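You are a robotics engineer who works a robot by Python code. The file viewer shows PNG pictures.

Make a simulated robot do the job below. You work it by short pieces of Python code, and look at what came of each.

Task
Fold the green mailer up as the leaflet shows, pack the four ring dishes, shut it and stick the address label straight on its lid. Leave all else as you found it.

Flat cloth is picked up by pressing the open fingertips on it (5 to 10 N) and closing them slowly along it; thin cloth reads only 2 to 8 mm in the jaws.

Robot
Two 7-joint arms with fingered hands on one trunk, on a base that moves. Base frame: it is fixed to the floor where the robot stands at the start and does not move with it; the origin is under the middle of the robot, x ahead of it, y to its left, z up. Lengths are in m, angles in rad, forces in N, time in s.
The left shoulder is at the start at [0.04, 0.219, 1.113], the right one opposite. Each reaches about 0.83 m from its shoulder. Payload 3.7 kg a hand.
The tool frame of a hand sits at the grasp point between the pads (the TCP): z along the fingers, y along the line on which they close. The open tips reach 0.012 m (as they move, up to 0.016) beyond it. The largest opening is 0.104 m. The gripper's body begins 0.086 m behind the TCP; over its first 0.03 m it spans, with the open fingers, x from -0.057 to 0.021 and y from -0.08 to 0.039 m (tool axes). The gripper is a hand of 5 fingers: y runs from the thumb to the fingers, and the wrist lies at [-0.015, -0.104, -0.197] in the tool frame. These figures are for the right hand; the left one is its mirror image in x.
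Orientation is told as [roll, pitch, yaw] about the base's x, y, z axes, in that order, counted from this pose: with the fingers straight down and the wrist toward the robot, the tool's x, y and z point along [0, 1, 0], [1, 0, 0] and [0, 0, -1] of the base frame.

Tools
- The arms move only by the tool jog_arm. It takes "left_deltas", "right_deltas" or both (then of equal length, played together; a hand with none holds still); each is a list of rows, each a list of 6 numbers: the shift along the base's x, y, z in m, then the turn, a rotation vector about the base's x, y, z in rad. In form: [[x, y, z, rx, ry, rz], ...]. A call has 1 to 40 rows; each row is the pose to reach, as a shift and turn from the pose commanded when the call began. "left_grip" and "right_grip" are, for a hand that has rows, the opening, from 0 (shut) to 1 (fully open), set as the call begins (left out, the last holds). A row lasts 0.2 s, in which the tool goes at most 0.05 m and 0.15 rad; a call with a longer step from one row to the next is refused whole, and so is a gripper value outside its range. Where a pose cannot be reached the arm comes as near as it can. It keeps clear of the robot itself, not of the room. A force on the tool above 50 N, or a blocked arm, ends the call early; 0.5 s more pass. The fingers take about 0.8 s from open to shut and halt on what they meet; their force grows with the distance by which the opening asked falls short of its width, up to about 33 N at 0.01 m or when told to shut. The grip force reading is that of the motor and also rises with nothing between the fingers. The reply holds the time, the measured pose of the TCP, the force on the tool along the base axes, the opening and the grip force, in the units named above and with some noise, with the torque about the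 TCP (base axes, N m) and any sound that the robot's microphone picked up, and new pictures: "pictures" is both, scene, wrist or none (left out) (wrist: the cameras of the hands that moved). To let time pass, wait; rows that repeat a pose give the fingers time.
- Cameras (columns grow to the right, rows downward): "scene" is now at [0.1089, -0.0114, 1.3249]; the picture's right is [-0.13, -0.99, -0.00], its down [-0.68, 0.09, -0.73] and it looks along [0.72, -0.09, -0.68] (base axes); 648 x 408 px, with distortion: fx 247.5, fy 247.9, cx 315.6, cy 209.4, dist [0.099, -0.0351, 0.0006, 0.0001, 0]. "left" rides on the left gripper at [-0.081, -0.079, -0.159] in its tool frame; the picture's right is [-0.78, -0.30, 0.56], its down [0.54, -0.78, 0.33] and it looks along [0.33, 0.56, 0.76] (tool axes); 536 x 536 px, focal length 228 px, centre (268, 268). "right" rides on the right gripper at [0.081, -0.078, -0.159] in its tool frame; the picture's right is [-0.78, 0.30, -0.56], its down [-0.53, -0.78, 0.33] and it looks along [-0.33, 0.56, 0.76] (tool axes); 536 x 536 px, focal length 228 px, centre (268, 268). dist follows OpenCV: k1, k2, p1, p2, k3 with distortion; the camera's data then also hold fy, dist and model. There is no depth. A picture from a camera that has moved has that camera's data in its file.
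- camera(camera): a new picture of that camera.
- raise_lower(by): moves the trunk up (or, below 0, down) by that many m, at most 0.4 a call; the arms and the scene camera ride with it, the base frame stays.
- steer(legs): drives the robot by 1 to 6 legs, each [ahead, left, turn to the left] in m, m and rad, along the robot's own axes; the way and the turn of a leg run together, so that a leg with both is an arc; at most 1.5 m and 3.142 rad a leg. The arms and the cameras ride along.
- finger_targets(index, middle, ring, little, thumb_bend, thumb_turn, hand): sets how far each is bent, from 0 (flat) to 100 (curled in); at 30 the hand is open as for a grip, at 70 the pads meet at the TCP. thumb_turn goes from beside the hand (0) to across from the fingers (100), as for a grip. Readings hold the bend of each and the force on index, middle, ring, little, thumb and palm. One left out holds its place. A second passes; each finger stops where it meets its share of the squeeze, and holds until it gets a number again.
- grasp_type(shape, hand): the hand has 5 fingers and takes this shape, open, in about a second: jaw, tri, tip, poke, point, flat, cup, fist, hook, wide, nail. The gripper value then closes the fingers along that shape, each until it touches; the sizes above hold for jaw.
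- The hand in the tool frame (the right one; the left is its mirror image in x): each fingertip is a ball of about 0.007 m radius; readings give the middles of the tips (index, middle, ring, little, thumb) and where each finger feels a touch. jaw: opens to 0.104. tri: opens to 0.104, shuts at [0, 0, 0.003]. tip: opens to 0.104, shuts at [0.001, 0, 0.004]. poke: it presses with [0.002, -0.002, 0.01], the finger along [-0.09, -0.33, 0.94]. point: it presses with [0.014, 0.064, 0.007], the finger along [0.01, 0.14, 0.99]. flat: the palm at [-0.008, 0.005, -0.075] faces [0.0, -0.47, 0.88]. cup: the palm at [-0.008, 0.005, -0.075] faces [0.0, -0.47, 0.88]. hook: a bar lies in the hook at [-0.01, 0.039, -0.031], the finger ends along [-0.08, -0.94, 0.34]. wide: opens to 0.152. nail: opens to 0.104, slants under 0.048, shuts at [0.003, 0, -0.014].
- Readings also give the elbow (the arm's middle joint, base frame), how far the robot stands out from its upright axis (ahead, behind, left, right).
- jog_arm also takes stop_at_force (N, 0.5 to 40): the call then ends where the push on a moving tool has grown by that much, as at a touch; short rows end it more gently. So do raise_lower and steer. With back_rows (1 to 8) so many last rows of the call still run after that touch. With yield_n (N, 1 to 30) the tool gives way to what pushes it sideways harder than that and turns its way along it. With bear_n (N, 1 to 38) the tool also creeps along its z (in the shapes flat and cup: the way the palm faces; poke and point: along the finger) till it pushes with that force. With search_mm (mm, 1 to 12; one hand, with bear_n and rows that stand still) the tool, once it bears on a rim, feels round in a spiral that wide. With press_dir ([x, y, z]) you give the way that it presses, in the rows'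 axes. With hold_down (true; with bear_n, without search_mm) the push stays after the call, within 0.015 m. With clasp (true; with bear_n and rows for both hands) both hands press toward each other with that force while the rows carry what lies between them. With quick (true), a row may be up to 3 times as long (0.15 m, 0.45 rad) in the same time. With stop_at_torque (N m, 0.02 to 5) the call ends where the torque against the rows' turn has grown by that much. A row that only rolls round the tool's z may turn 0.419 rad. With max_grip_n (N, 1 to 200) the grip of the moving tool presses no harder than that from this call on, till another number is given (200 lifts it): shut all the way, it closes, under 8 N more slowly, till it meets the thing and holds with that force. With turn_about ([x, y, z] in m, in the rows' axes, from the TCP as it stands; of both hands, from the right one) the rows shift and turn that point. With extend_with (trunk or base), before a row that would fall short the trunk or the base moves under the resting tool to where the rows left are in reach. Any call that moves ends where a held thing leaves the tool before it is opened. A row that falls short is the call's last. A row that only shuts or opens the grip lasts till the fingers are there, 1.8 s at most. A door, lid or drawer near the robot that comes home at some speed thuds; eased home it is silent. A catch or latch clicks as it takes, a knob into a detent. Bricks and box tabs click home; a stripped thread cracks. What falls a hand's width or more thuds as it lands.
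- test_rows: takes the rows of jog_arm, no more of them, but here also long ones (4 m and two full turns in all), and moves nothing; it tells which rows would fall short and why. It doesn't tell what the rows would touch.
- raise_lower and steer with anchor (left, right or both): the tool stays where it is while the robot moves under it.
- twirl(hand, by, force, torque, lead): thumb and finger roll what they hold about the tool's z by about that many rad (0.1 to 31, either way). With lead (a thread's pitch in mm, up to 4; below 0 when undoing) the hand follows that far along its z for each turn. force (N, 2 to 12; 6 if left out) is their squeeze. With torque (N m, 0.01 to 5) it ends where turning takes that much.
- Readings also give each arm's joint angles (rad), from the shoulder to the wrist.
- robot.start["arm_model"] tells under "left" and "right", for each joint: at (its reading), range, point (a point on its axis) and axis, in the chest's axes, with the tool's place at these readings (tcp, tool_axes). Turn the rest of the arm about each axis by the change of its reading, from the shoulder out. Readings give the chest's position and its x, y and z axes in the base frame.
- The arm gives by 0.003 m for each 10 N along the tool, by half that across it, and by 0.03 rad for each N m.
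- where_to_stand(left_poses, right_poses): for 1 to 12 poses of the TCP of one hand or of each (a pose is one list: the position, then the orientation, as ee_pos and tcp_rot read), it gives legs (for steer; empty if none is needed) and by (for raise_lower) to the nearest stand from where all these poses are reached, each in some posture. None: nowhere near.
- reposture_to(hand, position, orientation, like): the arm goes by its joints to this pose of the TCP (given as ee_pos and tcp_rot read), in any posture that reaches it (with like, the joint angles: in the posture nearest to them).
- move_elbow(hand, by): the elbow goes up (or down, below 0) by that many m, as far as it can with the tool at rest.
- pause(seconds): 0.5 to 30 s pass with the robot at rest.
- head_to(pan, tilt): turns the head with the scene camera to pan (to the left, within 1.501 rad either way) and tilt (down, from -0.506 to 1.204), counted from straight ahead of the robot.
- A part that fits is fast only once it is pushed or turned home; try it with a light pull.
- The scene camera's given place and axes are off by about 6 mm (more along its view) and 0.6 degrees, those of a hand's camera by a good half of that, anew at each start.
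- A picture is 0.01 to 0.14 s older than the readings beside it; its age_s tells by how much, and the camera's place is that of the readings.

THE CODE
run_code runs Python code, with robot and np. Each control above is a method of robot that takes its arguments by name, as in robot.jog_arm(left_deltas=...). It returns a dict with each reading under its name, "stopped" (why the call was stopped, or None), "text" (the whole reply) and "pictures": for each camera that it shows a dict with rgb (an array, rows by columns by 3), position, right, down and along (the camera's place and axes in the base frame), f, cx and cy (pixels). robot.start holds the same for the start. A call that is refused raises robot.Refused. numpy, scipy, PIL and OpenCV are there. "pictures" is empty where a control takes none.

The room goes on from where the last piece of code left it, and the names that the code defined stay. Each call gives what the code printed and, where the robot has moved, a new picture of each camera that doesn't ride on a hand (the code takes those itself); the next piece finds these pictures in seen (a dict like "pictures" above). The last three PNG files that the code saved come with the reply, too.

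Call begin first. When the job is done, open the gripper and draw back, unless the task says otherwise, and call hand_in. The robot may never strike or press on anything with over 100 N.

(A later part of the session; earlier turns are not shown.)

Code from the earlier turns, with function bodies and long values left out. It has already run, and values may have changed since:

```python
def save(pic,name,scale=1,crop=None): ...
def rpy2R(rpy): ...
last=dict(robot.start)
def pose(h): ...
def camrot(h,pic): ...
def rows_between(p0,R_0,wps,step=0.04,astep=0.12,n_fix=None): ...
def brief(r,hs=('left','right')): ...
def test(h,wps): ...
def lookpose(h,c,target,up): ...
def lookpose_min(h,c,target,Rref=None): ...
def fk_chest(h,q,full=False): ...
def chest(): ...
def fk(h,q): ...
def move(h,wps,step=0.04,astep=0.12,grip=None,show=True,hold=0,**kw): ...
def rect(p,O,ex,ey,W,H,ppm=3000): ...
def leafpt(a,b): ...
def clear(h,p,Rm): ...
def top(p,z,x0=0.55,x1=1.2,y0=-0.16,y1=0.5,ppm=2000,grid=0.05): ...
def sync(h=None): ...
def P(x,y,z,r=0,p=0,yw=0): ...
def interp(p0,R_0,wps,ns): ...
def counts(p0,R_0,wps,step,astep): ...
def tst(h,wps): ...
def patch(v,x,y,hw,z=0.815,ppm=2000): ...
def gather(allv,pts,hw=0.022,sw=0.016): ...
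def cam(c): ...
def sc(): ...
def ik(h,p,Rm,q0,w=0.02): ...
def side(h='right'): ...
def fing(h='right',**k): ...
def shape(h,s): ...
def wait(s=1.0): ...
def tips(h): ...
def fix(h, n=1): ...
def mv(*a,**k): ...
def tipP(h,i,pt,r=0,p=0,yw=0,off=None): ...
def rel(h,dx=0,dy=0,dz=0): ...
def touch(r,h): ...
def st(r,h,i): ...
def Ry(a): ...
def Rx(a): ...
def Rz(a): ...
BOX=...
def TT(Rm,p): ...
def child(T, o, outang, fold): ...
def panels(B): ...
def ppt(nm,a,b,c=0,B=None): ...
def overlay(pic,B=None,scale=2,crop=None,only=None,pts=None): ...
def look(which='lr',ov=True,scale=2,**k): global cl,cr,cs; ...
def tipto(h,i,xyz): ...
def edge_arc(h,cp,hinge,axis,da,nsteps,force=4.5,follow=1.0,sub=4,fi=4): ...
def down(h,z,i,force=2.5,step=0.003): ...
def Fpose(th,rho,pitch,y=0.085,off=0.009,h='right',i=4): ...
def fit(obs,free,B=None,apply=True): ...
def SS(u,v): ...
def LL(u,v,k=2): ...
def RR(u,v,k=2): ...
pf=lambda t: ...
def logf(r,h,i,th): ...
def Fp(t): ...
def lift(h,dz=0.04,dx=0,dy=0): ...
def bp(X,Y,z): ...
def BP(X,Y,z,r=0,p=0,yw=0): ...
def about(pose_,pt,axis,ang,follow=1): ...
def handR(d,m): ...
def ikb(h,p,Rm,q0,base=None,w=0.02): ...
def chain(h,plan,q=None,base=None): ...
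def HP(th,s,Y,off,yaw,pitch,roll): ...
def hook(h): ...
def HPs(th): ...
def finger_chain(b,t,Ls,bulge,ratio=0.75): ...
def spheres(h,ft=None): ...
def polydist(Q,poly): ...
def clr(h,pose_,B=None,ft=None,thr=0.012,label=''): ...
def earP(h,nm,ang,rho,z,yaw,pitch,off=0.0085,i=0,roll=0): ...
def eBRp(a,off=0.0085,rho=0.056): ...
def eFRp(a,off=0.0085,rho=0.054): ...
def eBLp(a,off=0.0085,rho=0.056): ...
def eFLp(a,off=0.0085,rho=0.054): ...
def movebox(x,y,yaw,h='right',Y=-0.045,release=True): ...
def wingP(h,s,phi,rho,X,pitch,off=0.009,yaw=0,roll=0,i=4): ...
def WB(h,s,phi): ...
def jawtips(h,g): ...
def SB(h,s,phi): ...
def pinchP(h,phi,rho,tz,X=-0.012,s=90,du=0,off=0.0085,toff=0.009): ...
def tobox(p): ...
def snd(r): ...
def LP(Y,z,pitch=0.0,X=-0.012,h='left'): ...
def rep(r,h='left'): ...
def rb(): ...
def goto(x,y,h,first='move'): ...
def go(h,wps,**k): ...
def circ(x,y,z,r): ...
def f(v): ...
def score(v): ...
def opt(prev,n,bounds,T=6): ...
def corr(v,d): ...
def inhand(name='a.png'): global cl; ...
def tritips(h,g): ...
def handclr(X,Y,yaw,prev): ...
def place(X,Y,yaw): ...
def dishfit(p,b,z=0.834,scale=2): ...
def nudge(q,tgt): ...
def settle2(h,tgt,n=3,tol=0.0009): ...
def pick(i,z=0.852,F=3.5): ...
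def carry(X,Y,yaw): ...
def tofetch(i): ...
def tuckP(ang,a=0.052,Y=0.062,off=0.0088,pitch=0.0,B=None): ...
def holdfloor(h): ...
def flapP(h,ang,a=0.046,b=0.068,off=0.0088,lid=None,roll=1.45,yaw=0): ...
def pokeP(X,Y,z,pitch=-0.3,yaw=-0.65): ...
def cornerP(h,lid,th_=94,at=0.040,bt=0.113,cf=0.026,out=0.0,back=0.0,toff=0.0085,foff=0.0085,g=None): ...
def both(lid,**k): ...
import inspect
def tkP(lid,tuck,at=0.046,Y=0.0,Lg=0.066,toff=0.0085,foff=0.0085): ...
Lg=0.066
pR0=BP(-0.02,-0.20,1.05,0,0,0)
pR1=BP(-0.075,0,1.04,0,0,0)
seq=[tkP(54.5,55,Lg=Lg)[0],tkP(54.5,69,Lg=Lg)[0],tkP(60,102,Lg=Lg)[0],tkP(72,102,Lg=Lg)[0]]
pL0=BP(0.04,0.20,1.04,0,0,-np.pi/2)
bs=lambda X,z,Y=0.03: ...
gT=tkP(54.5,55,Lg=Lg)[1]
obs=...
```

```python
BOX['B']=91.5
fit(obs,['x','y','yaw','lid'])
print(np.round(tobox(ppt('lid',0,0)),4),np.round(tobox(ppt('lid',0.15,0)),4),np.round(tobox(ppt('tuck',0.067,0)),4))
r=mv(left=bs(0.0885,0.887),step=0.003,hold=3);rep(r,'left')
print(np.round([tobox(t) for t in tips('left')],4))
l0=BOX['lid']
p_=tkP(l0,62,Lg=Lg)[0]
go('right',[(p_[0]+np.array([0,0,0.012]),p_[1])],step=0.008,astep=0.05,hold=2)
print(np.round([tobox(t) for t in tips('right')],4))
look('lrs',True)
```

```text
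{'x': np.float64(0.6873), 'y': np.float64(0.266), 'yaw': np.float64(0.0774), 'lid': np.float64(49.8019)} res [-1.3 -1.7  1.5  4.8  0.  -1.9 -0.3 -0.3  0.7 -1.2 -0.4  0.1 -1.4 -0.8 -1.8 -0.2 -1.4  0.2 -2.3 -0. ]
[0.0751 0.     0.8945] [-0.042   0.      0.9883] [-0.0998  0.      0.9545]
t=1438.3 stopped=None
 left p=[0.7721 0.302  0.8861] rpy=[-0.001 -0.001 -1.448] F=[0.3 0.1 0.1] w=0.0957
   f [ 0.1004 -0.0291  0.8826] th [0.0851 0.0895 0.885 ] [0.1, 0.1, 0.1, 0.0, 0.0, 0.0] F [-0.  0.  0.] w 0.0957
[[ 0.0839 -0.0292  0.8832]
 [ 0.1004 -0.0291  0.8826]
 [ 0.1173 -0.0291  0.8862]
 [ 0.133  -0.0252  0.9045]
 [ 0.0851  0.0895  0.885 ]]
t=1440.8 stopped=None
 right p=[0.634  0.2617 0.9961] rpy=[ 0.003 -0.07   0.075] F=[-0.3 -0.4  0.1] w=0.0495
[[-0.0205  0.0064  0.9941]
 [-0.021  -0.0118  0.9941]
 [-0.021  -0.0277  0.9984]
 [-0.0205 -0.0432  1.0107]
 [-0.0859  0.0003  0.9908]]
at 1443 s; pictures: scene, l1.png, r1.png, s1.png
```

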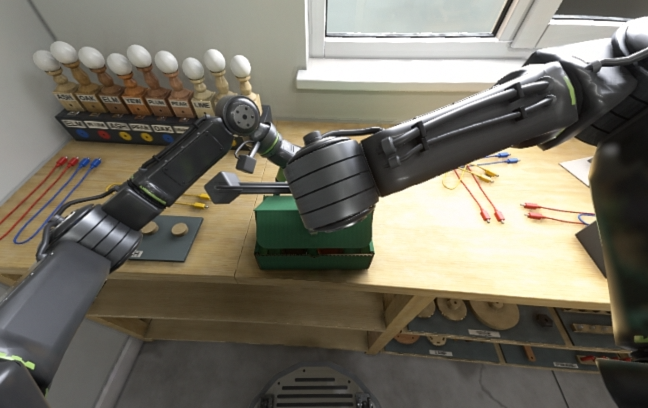

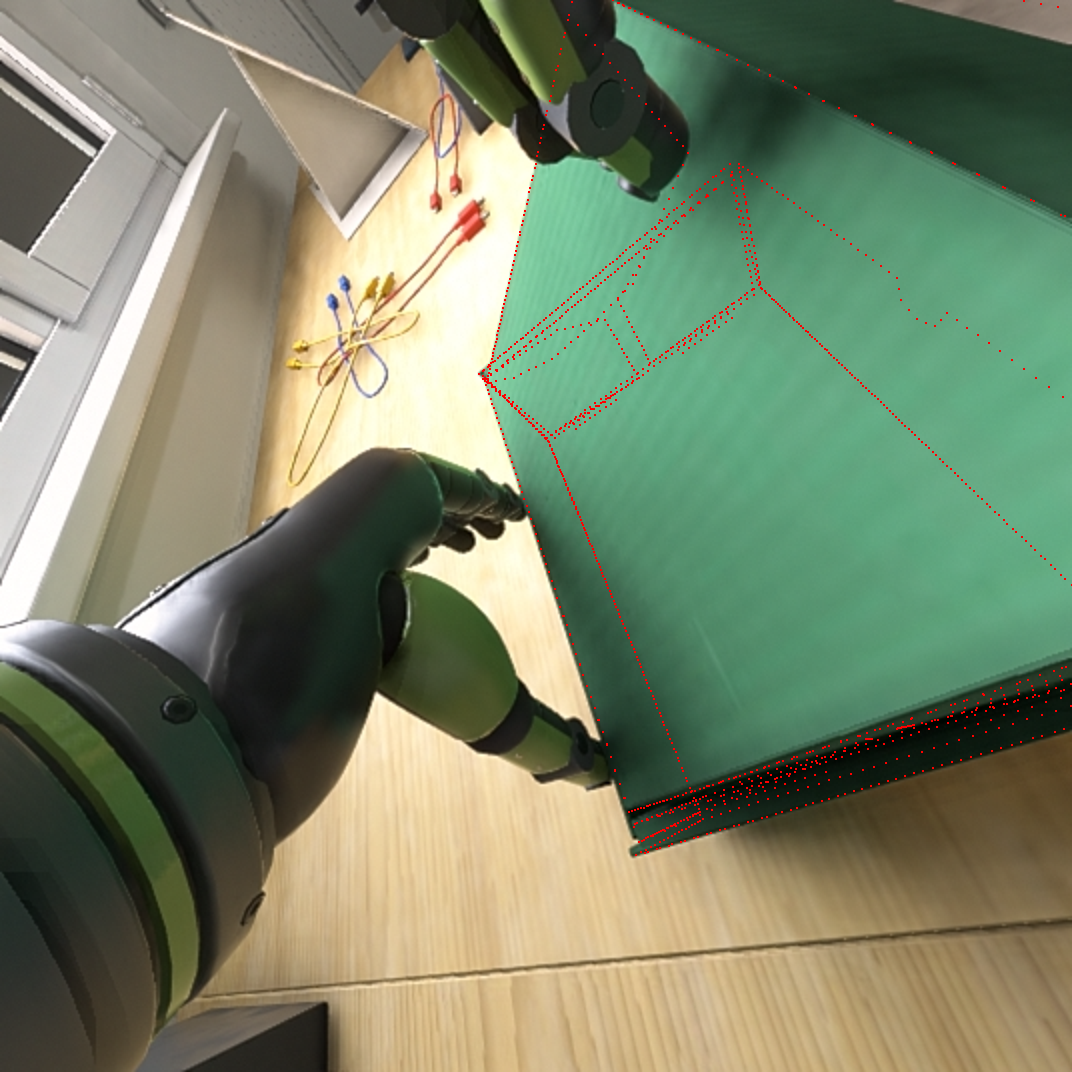

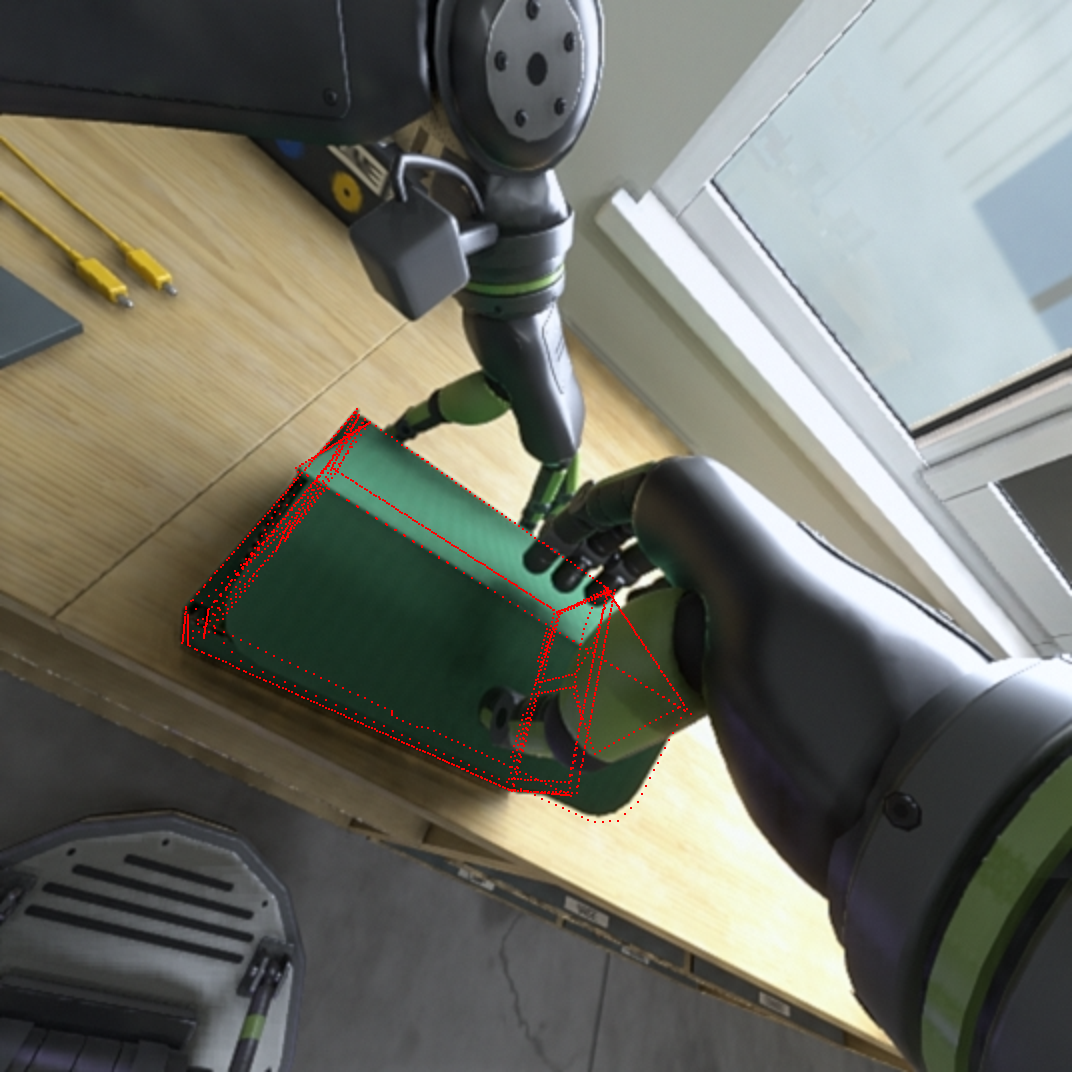

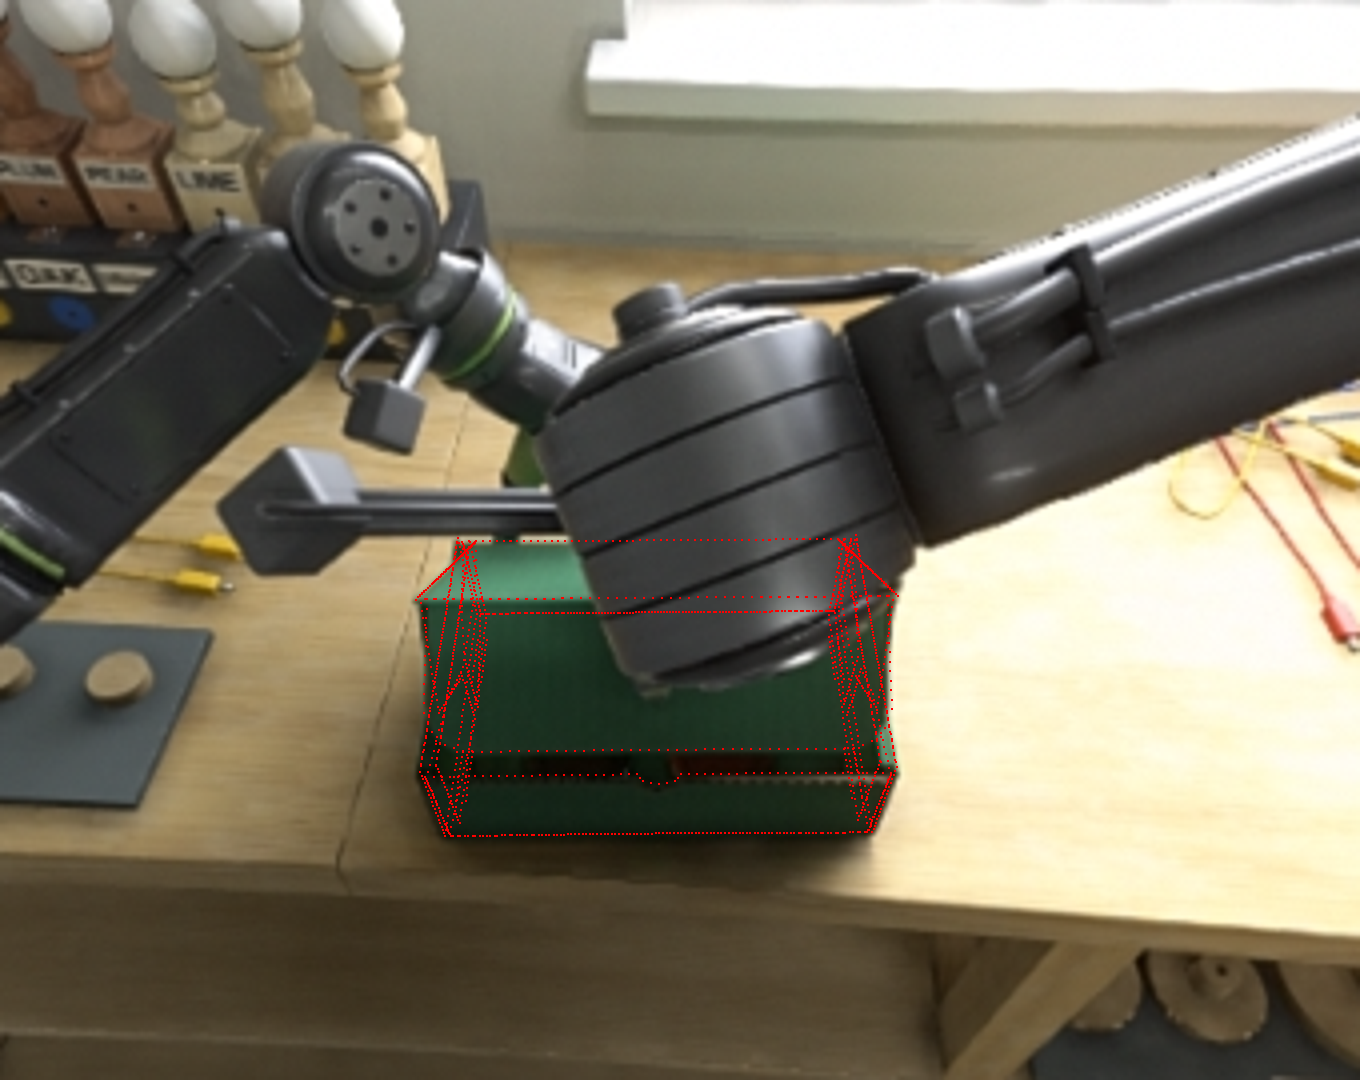

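```python
def tk(lid,tuck,step=0.003,**k):
    r=mv(right=tkP(lid,tuck,Lg=Lg,**k)[0],step=step,astep=0.03,hold=3);BOX['lid']=lid;BOX['tuck']=tuck
    rep(r,'right');print('   want th',np.round(tobox(ppt('tuck',k.get('at',0.046),0,-0.0085)),4),'L',r['left_finger forces'],np.round(Rz(-BOX['yaw'])@np.array(r['left_contact_force']),1));return r
tk(50,70);tk(51,78);tk(53,86)
look('lrs',True)
```

```text
t=1446.9 stopped=None
 right p=[0.6362 0.2624 0.9791] rpy=[ 0.    -0.157  0.083] F=[-0.5 -0.4  0. ] w=0.0495
   f [-0.0186 -0.011   0.98  ] th [-0.083   0.0005  0.971 ] [0.0, 0.0, 0.1, 0.1, 0.2, 0.1] F [ 0.5 -0.3  0.2] w 0.0495
   want th [-0.086  -0.      0.9711] L [0.0, 0.1, 0.0, 0.0, 0.0, 0.0] [ 0.5  0.1 -0.6]
t=1449.4 stopped=None
 right p=[0.6351 0.2605 0.9722] rpy=[-0.002 -0.238  0.081] F=[-1.  -0.2  0.2] w=0.0514
   f [-0.02   -0.0129  0.9758] th [-0.0852 -0.001   0.9604] [0.1, 0.1, 0.0, 0.0, 1.4, 0.1] F [-0.5 -0.   1.1] w 0.0514
   want th [-0.0844  0.      0.9624] L [0.1, 0.0, 0.1, 0.0, 0.0, 0.0] [ 0.2 -0.2  0.5]
t=1450.9 stopped=None
 right p=[0.635  0.2619 0.9646] rpy=[ 0.    -0.33   0.083] F=[-0.7  0.1  1.2] w=0.0508
   f [-0.0205 -0.0114  0.9711] th [-0.0824  0.      0.9511] [0.0, 0.0, 0.0, 0.0, 1.8, 0.0] F [-0.8  0.2  1.6] w 0.0508
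   want th [-0.0828  0.      0.9515] L [0.0, 0.1, 0.0, 0.1, 0.0, 0.0] [-0.4 -0.7 -0.6]
at 1453 s; pictures: scene, l1.png, r1.png, s1.png
```

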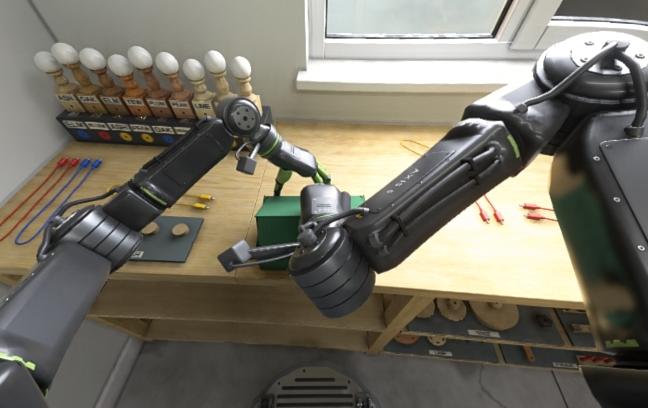

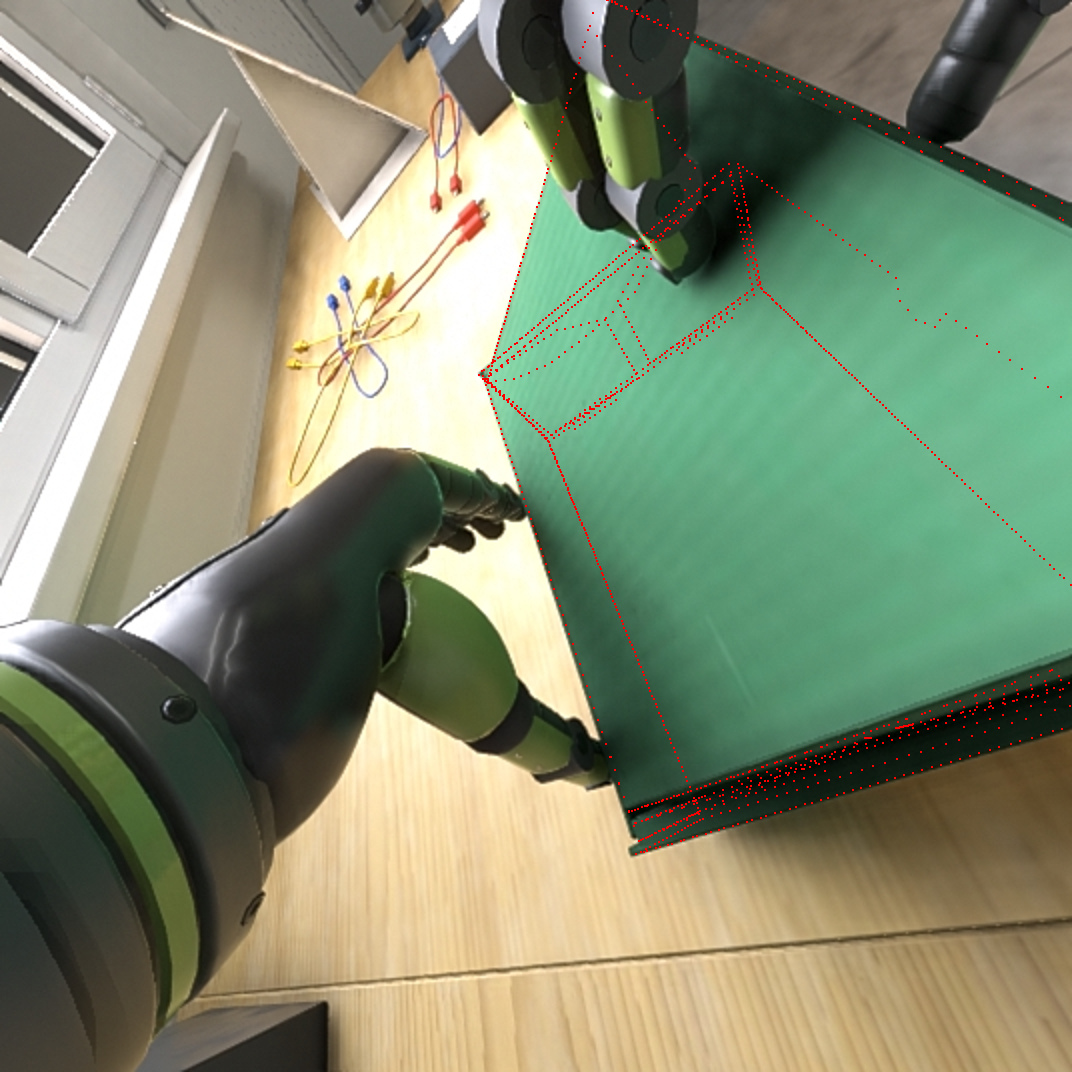

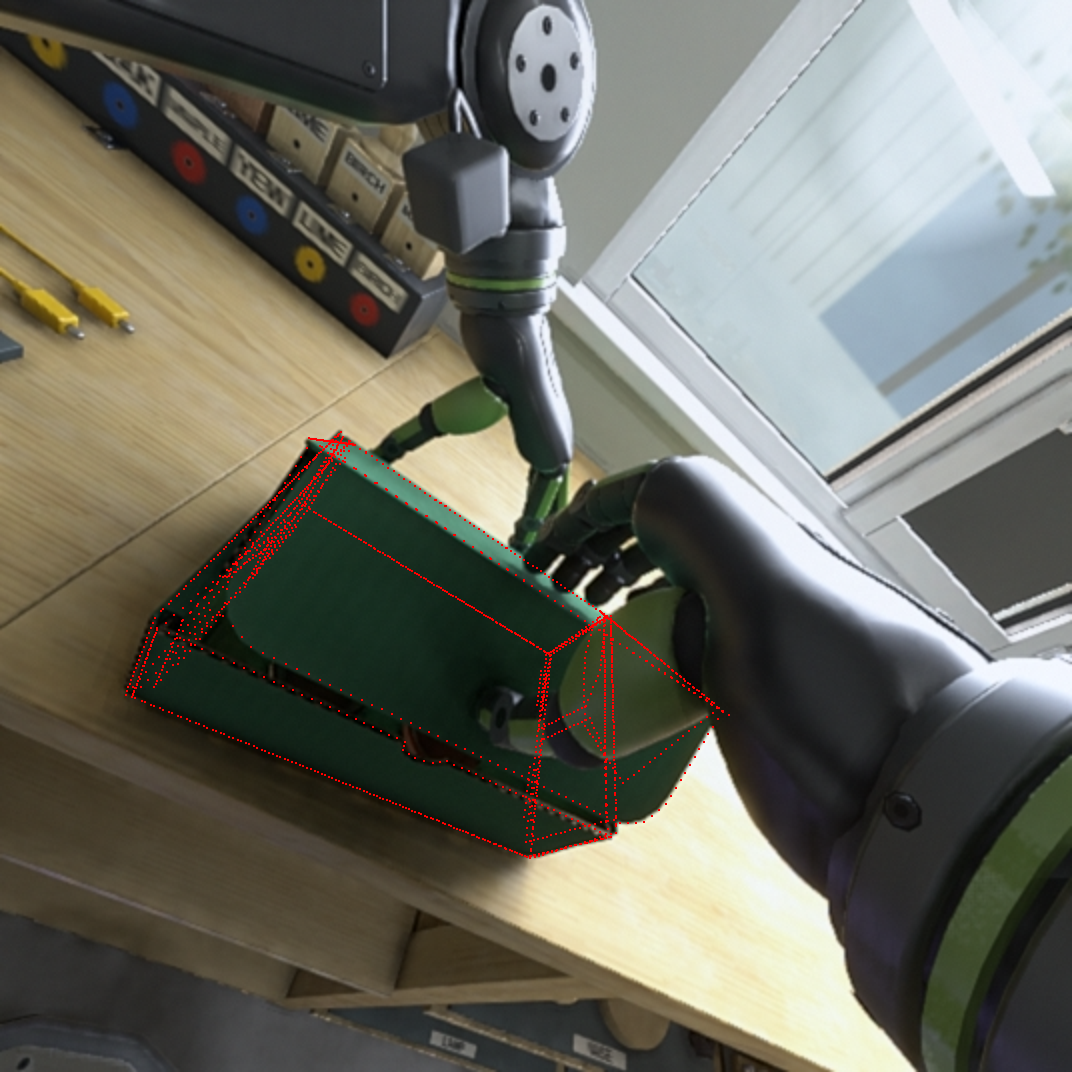

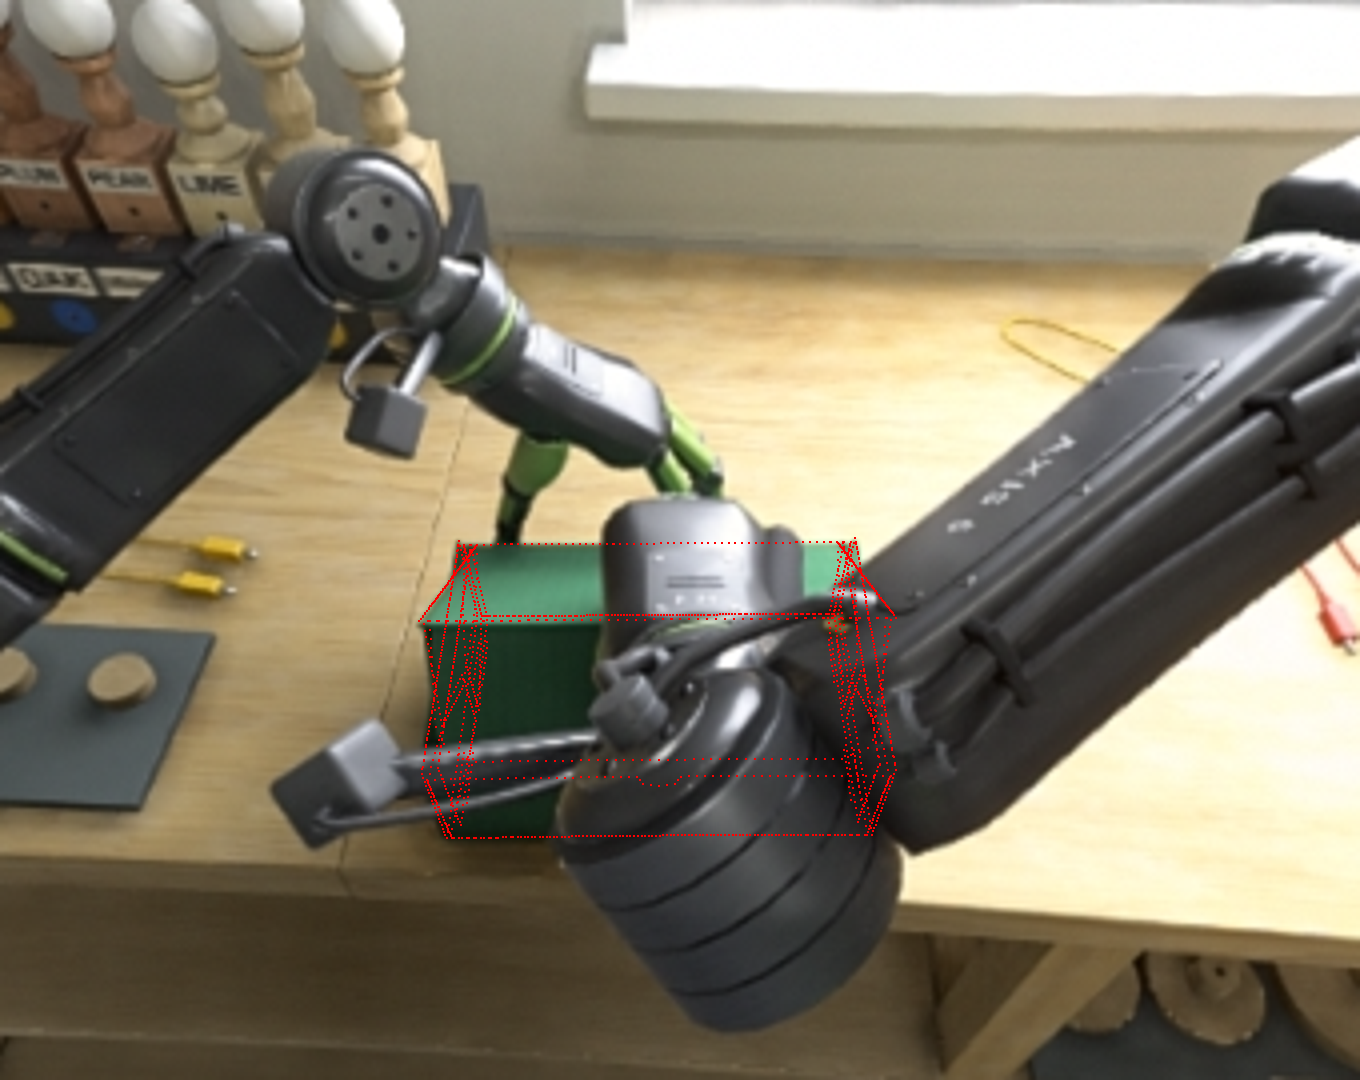

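```python
tk(55,95);tk(58,103)
print(np.round(tobox(ppt('tuck',0.067,0)),4))
look('lrs',True)
save(overlay(cr,scale=4,crop=(40,200,340,460),only=[]),'l1.png')
```

```text
t=1456.5 stopped=None
 right p=[0.6388 0.2611 0.9552] rpy=[-0.002 -0.392  0.084] F=[-1.8  0.   1.5] w=0.0522
   f [-0.0172 -0.0125  0.9637] th [-0.0785 -0.0011  0.9387] [0.1, 0.0, 0.0, 0.0, 2.5, 0.0] F [-1.8 -0.6  1.9] w 0.0522
   want th [-0.0794  0.      0.9409] L [0.2, 0.0, 0.0, 0.1, 0.4, 0.0] [0.4 0.3 0.6]
t=1458.3 stopped=None
 right p=[0.64   0.2621 0.9467] rpy=[ 0.004 -0.452  0.078] F=[-2.3 -0.3  1.8] w=0.0510
   f [-0.0165 -0.0117  0.957 ] th [-0.0765  0.0001  0.9287] [0.0, 0.0, 0.0, 0.1, 3.1, 0.1] F [-2.9 -0.2  2.2] w 0.051
   want th [-0.0761  0.      0.9293] L [0.3, 0.0, 0.0, 0.0, 1.2, 0.1] [ 1.9  0.3 -0.2]
[-0.0743  0.      0.9067]
at 1460 s; pictures: scene, r1.png, s1.png, l1.png
```

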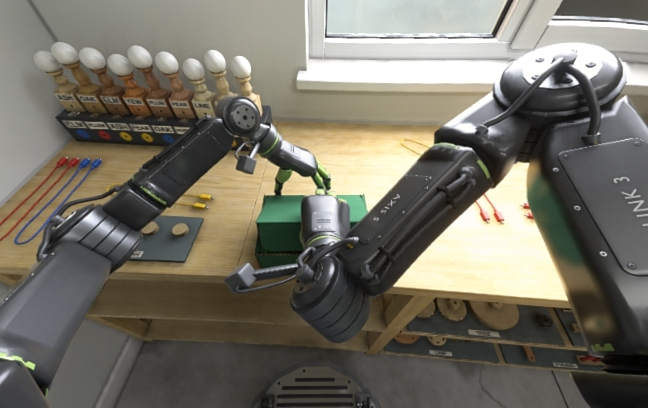

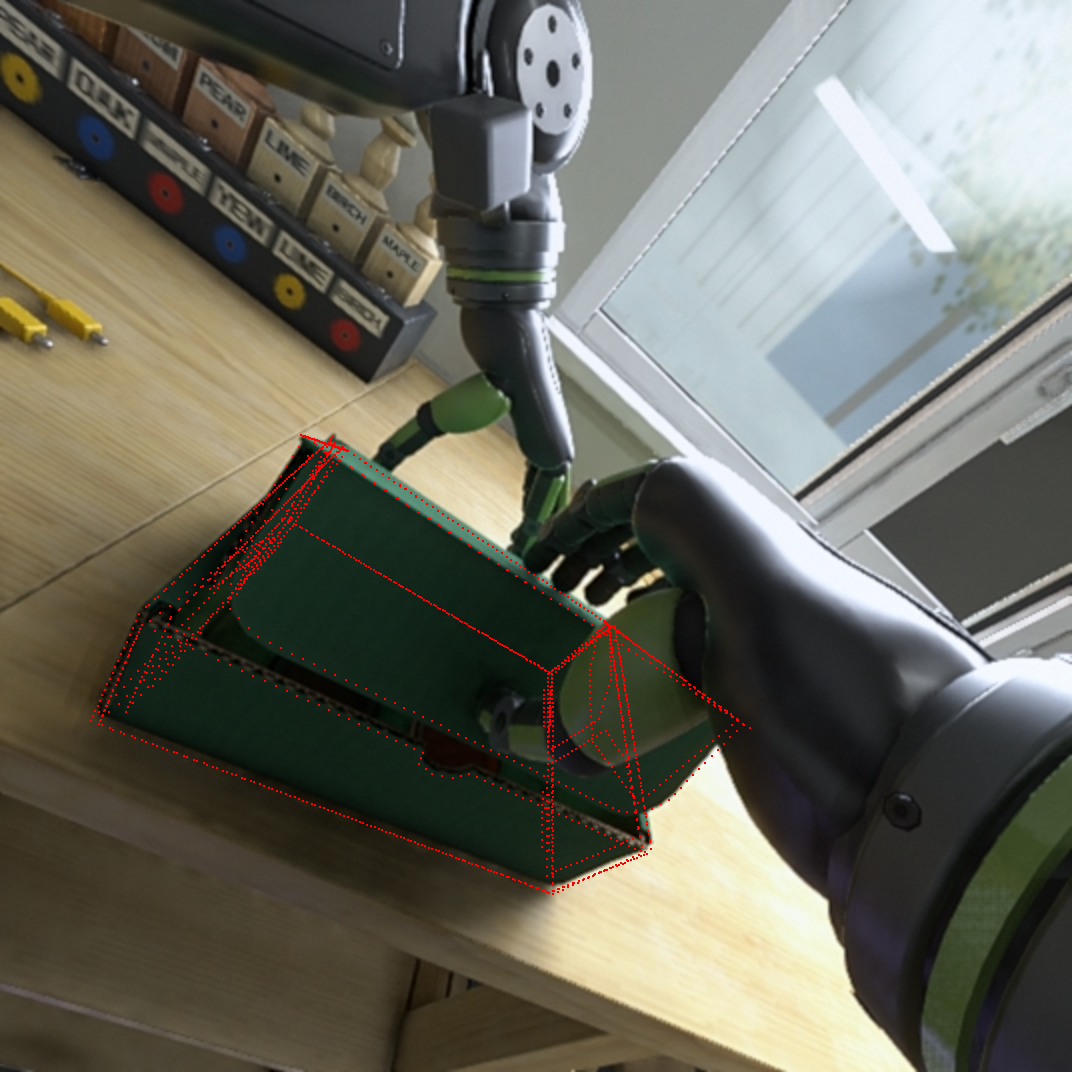

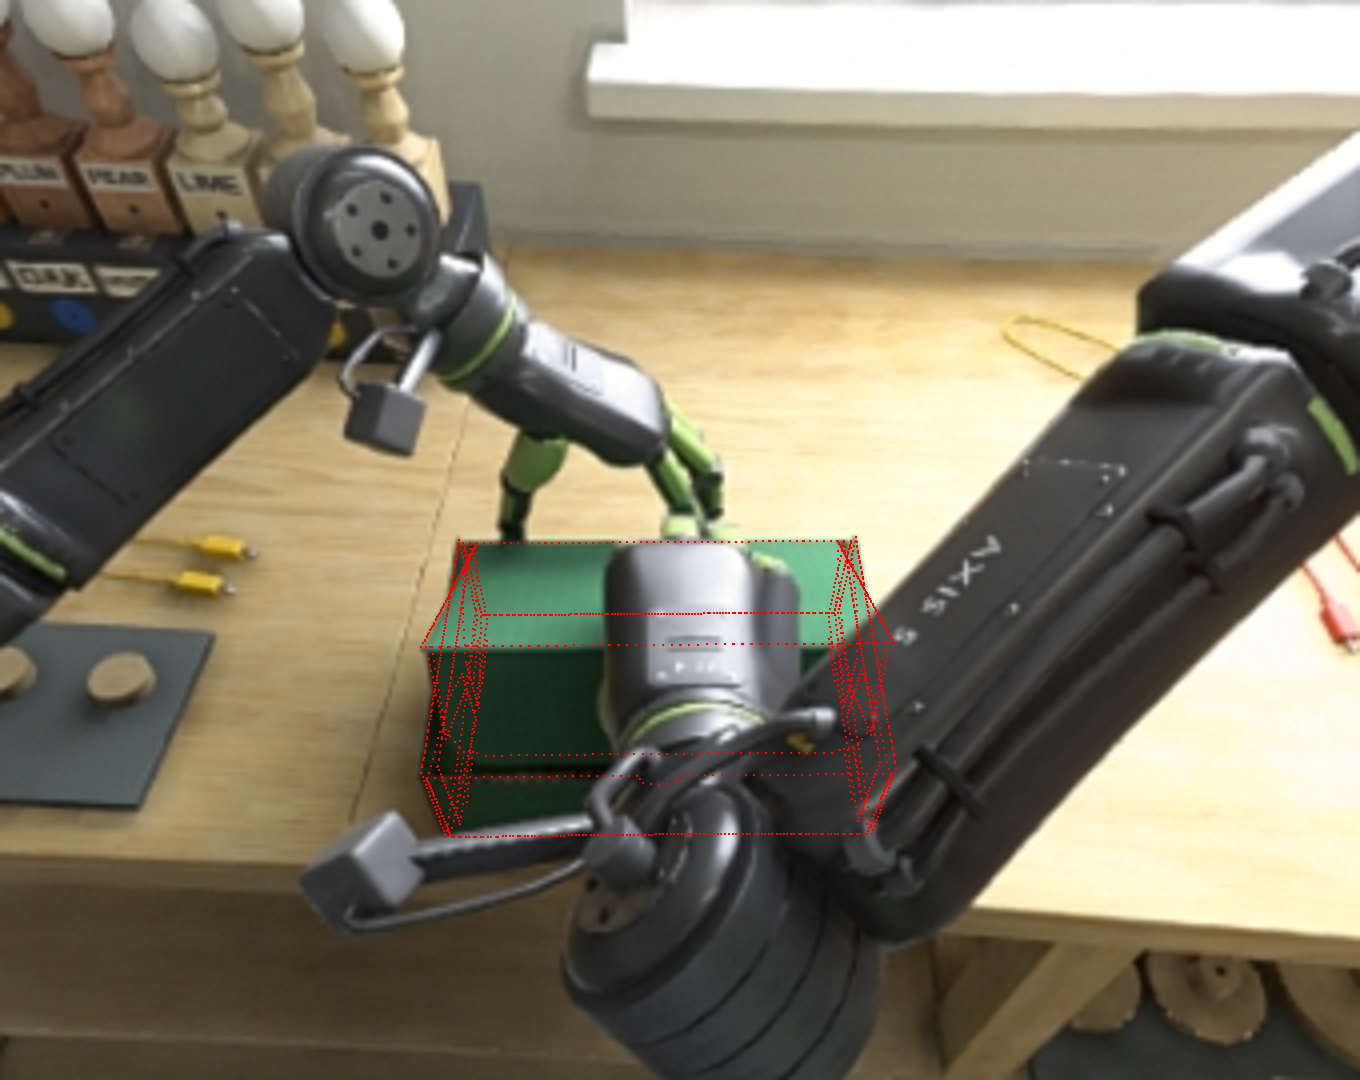

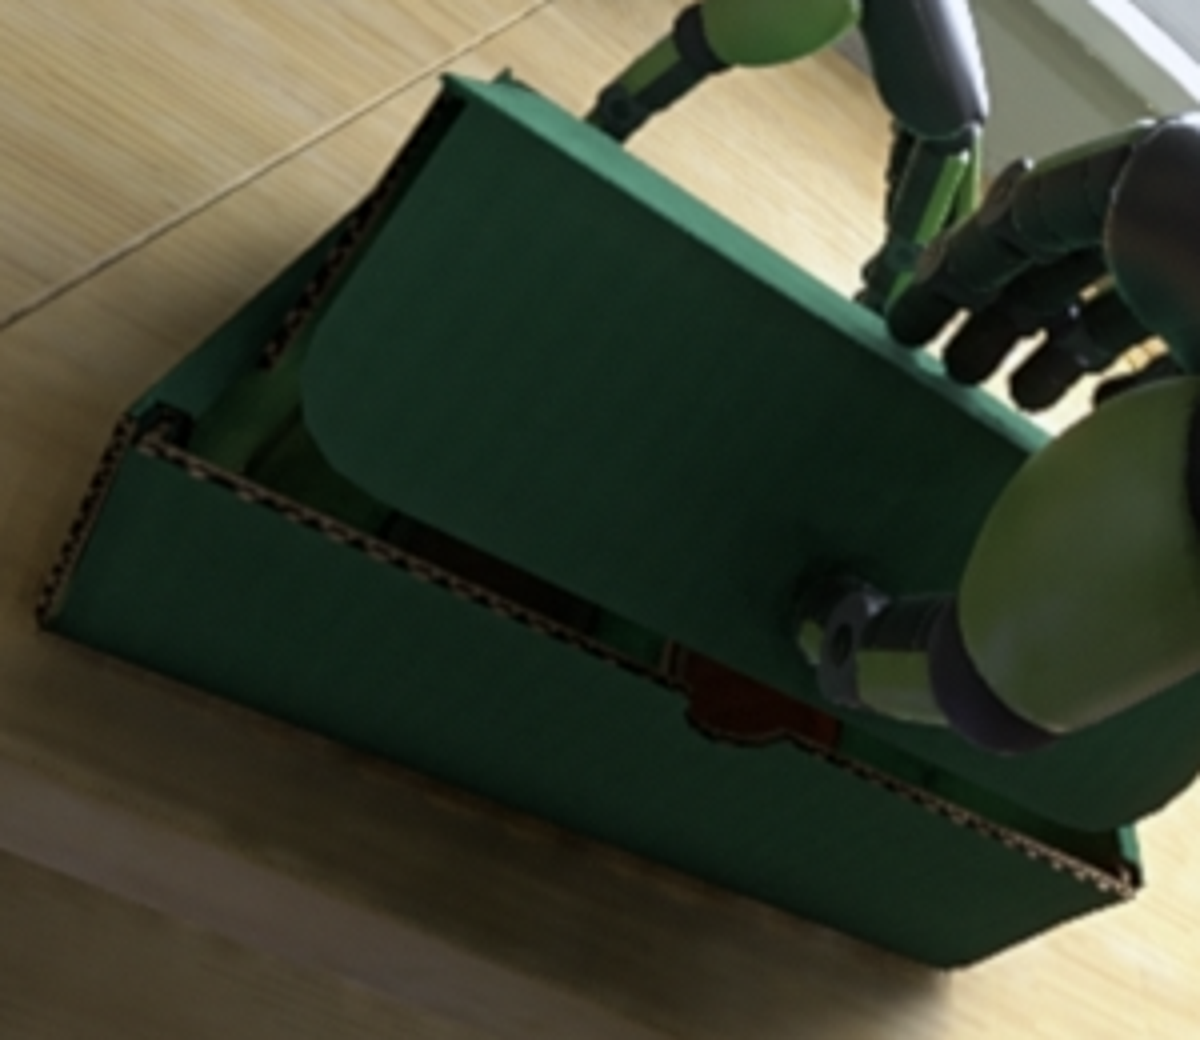

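```python
for l,t in ((60,105),(62,105),(64,105),(66,104.5)):
    r=tk(l,t,step=0.002);print('   tip',np.round(tobox(ppt('tuck',0.067,0)),4))
    if r['right_contact_force'][2]>5: break
look('r',True)
save(overlay(cr,scale=4,crop=(20,200,340,470),only=[]),'l1.png')
```

```text
t=1464.2 stopped=None
 right p=[0.6398 0.262  0.9396] rpy=[ 0.001 -0.486  0.078] F=[-2.6 -0.6  1.8] w=0.0515
   f [-0.0171 -0.0118  0.951 ] th [-0.0761  0.      0.9206] [0.1, 0.0, 0.1, 0.0, 2.9, 0.1] F [-2.7 -0.3  1.8] w 0.0515
   want th [-0.0757  0.      0.9233] L [0.5, 0.0, 0.0, 0.0, 1.9, 0.0] [2.3 1.  0. ]
   tip [-0.0724 -0.      0.9009]
t=1466.1 stopped=None
 right p=[0.6391 0.2615 0.9367] rpy=[ 0.001 -0.518  0.081] F=[-2.1 -1.5  2.9] w=0.0515
   f [-0.0182 -0.0122  0.949 ] th [-0.0762 -0.0005  0.9168] [0.0, 0.0, 0.0, 0.1, 2.8, 0.0] F [-1.9 -0.3  1.4] w 0.0515
   want th [-0.0767 -0.      0.918 ] L [0.9, 0.0, 0.0, 0.0, 1.6, 0.0] [ 2.6  0.8 -0.2]
   tip [-0.0725  0.      0.8957]
t=1468.1 stopped=None
 right p=[0.6383 0.2614 0.9325] rpy=[-0.003 -0.553  0.085] F=[-2.   0.7  1.2] w=0.0509
   f [-0.0194 -0.0121  0.9459] th [-0.0756 -0.0013  0.913 ] [0.1, 0.0, 0.0, 0.1, 2.2, 0.0] F [-1.8 -0.4  1.3] w 0.0509
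   want th [-0.0774  0.      0.9127] L [1.0, 0.1, 0.0, 0.1, 1.5, 0.1] [ 1.2  0.2 -0.5]
   tip [-0.0725  0.      0.8906]
t=1470.0 stopped=None
 right p=[0.6359 0.2609 0.9284] rpy=[-0.003 -0.593  0.085] F=[-2.8  0.2  1.7] w=0.0512
   f [-0.0224 -0.0124  0.943 ] th [-0.0781 -0.0017  0.906 ] [0.0, 0.1, 0.1, 0.0, 2.8, 0.0] F [-2.2  0.2  1.2] w 0.0512
   want th [-0.0783  0.      0.9075] L [0.8, 0.0, 0.1, 0.1, 1.0, 0.0] [2.3 0.1 0. ]
   tip [-0.0728 -0.      0.8855]
at 1471 s; pictures: scene, r1.png, l1.png
```

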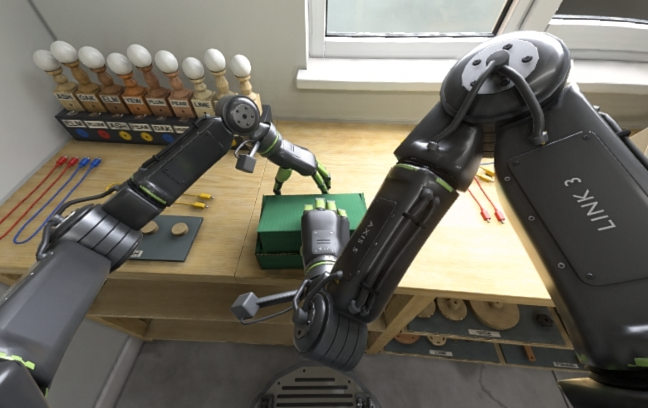

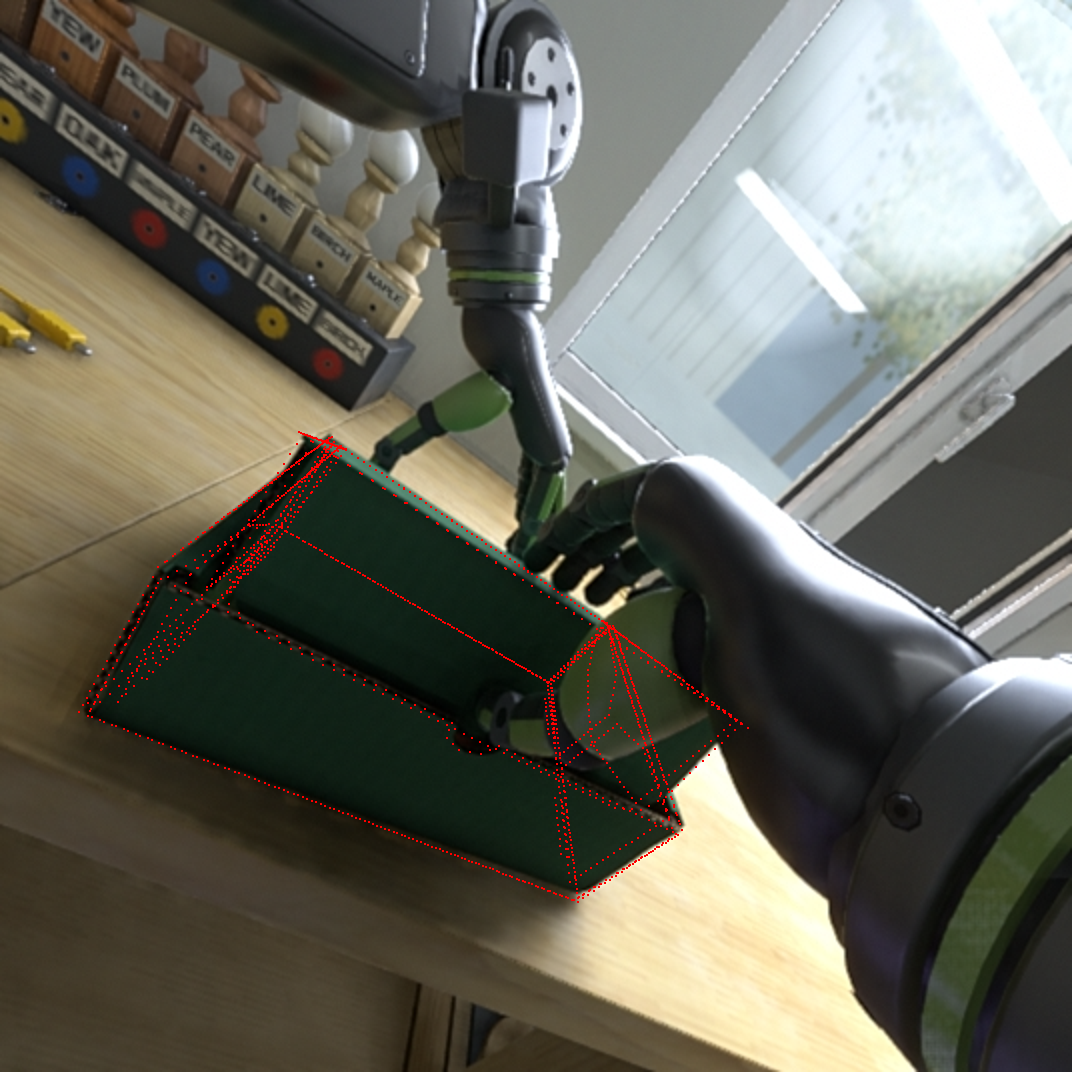

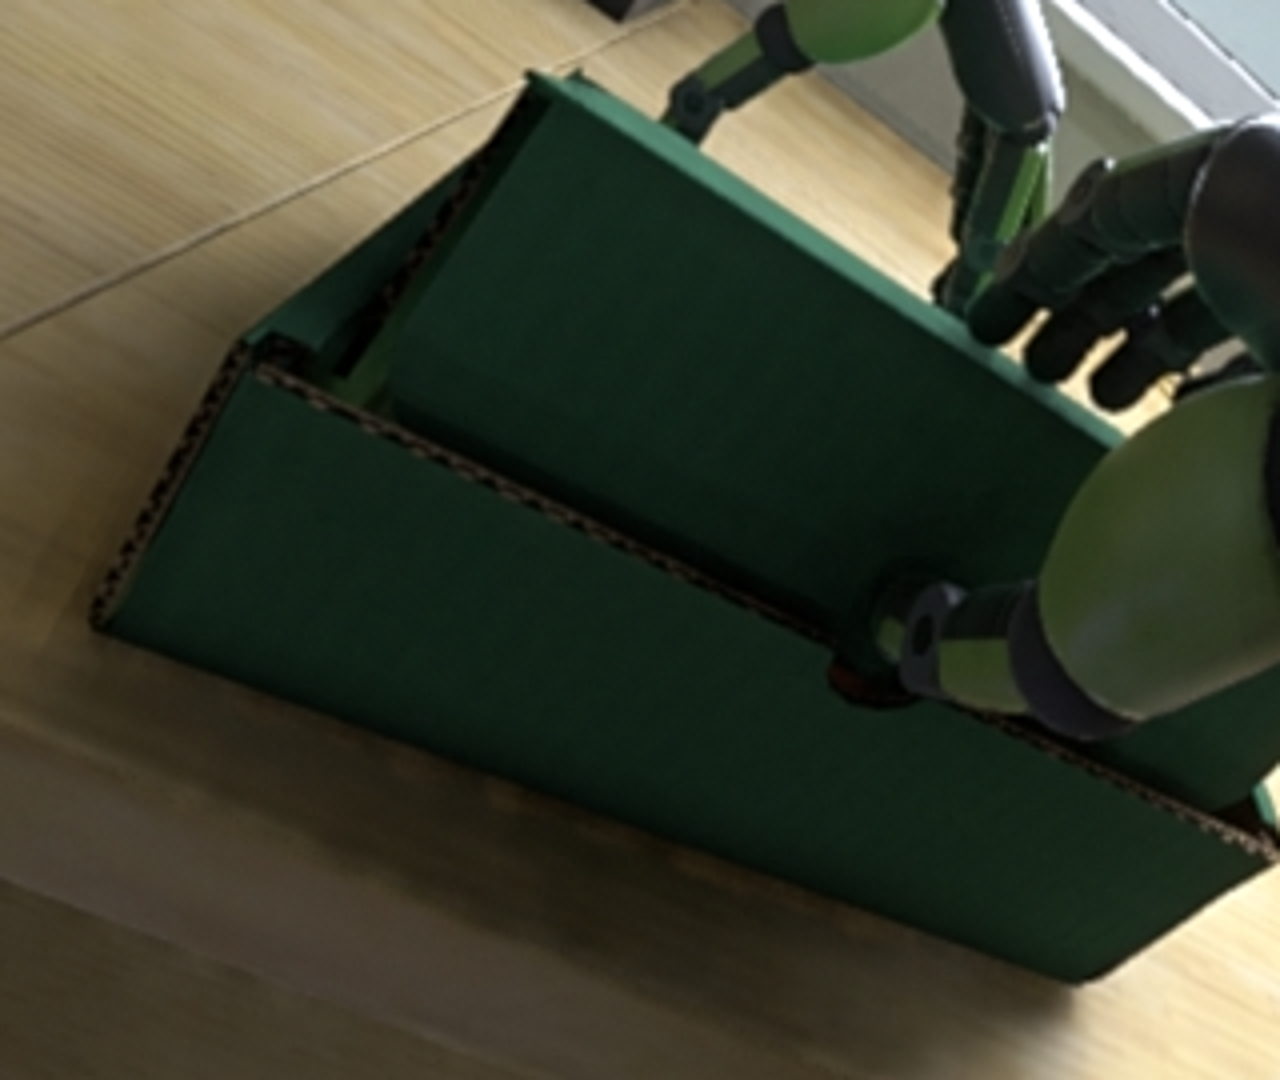

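```python
BOX['x']+=0.0015
def fP(lid,pitch,cf=0.04,off=0.0085,Y=-0.011,g=None):
    B=dict(BOX);B['lid']=lid;g=gT if g is None else g
    Rm=Rz(BOX['yaw'])@rpy2R([0,pitch,0])
    return (ppt('lid',0.15-cf,Y,-off,B)-Rm@np.array(jawtips('right',g)[1]),Rm)
for l,pt,cf in ((67.5,-0.56,0.040),(69,-0.45,0.037),(72,-0.3,0.034)):
    r=mv(right=fP(l,pt,cf),step=0.002,astep=0.03,hold=3);BOX['lid']=l;rep(r,'right')
BOX['tuck']=99
look('lr',True)
save(overlay(cr,scale=4,crop=(20,200,340,470),only=[]),'s1.png')
```

```text
t=1474.0 stopped=None
 right p=[0.634  0.2611 0.9285] rpy=[ 0.    -0.56   0.085] F=[-1.6  0.2  2.1] w=0.0507
   f [-0.0253 -0.012   0.9421] th [-0.0811 -0.0017  0.9063] [1.1, 0.8, 0.0, 0.0, 1.8, 0.1] F [-1.4  0.   2. ] w 0.0507
t=1475.8 stopped=None
 right p=[0.6305 0.2623 0.9298] rpy=[ 0.002 -0.45   0.081] F=[ 2.1 -0.1  2.8] w=0.0516
   f [-0.0274 -0.0106  0.94  ] th [-0.0869  0.0007  0.9127] [1.1, 1.3, 0.1, 0.0, 0.0, 0.1] F [ 1.2 -0.2  2.6] w 0.0516
t=1477.8 stopped=None
 right p=[0.6236 0.2602 0.9296] rpy=[-0.002 -0.302  0.076] F=[1.  1.  0.3] w=0.0509
   f [-0.0339 -0.011   0.936 ] th [-0.0961 -0.0007  0.9169] [0.1, 1.2, 0.0, 0.1, 0.0, 0.0] F [1.2 0.  2. ] w 0.0509
at 1478 s; pictures: scene, l1.png, r1.png, s1.png
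```

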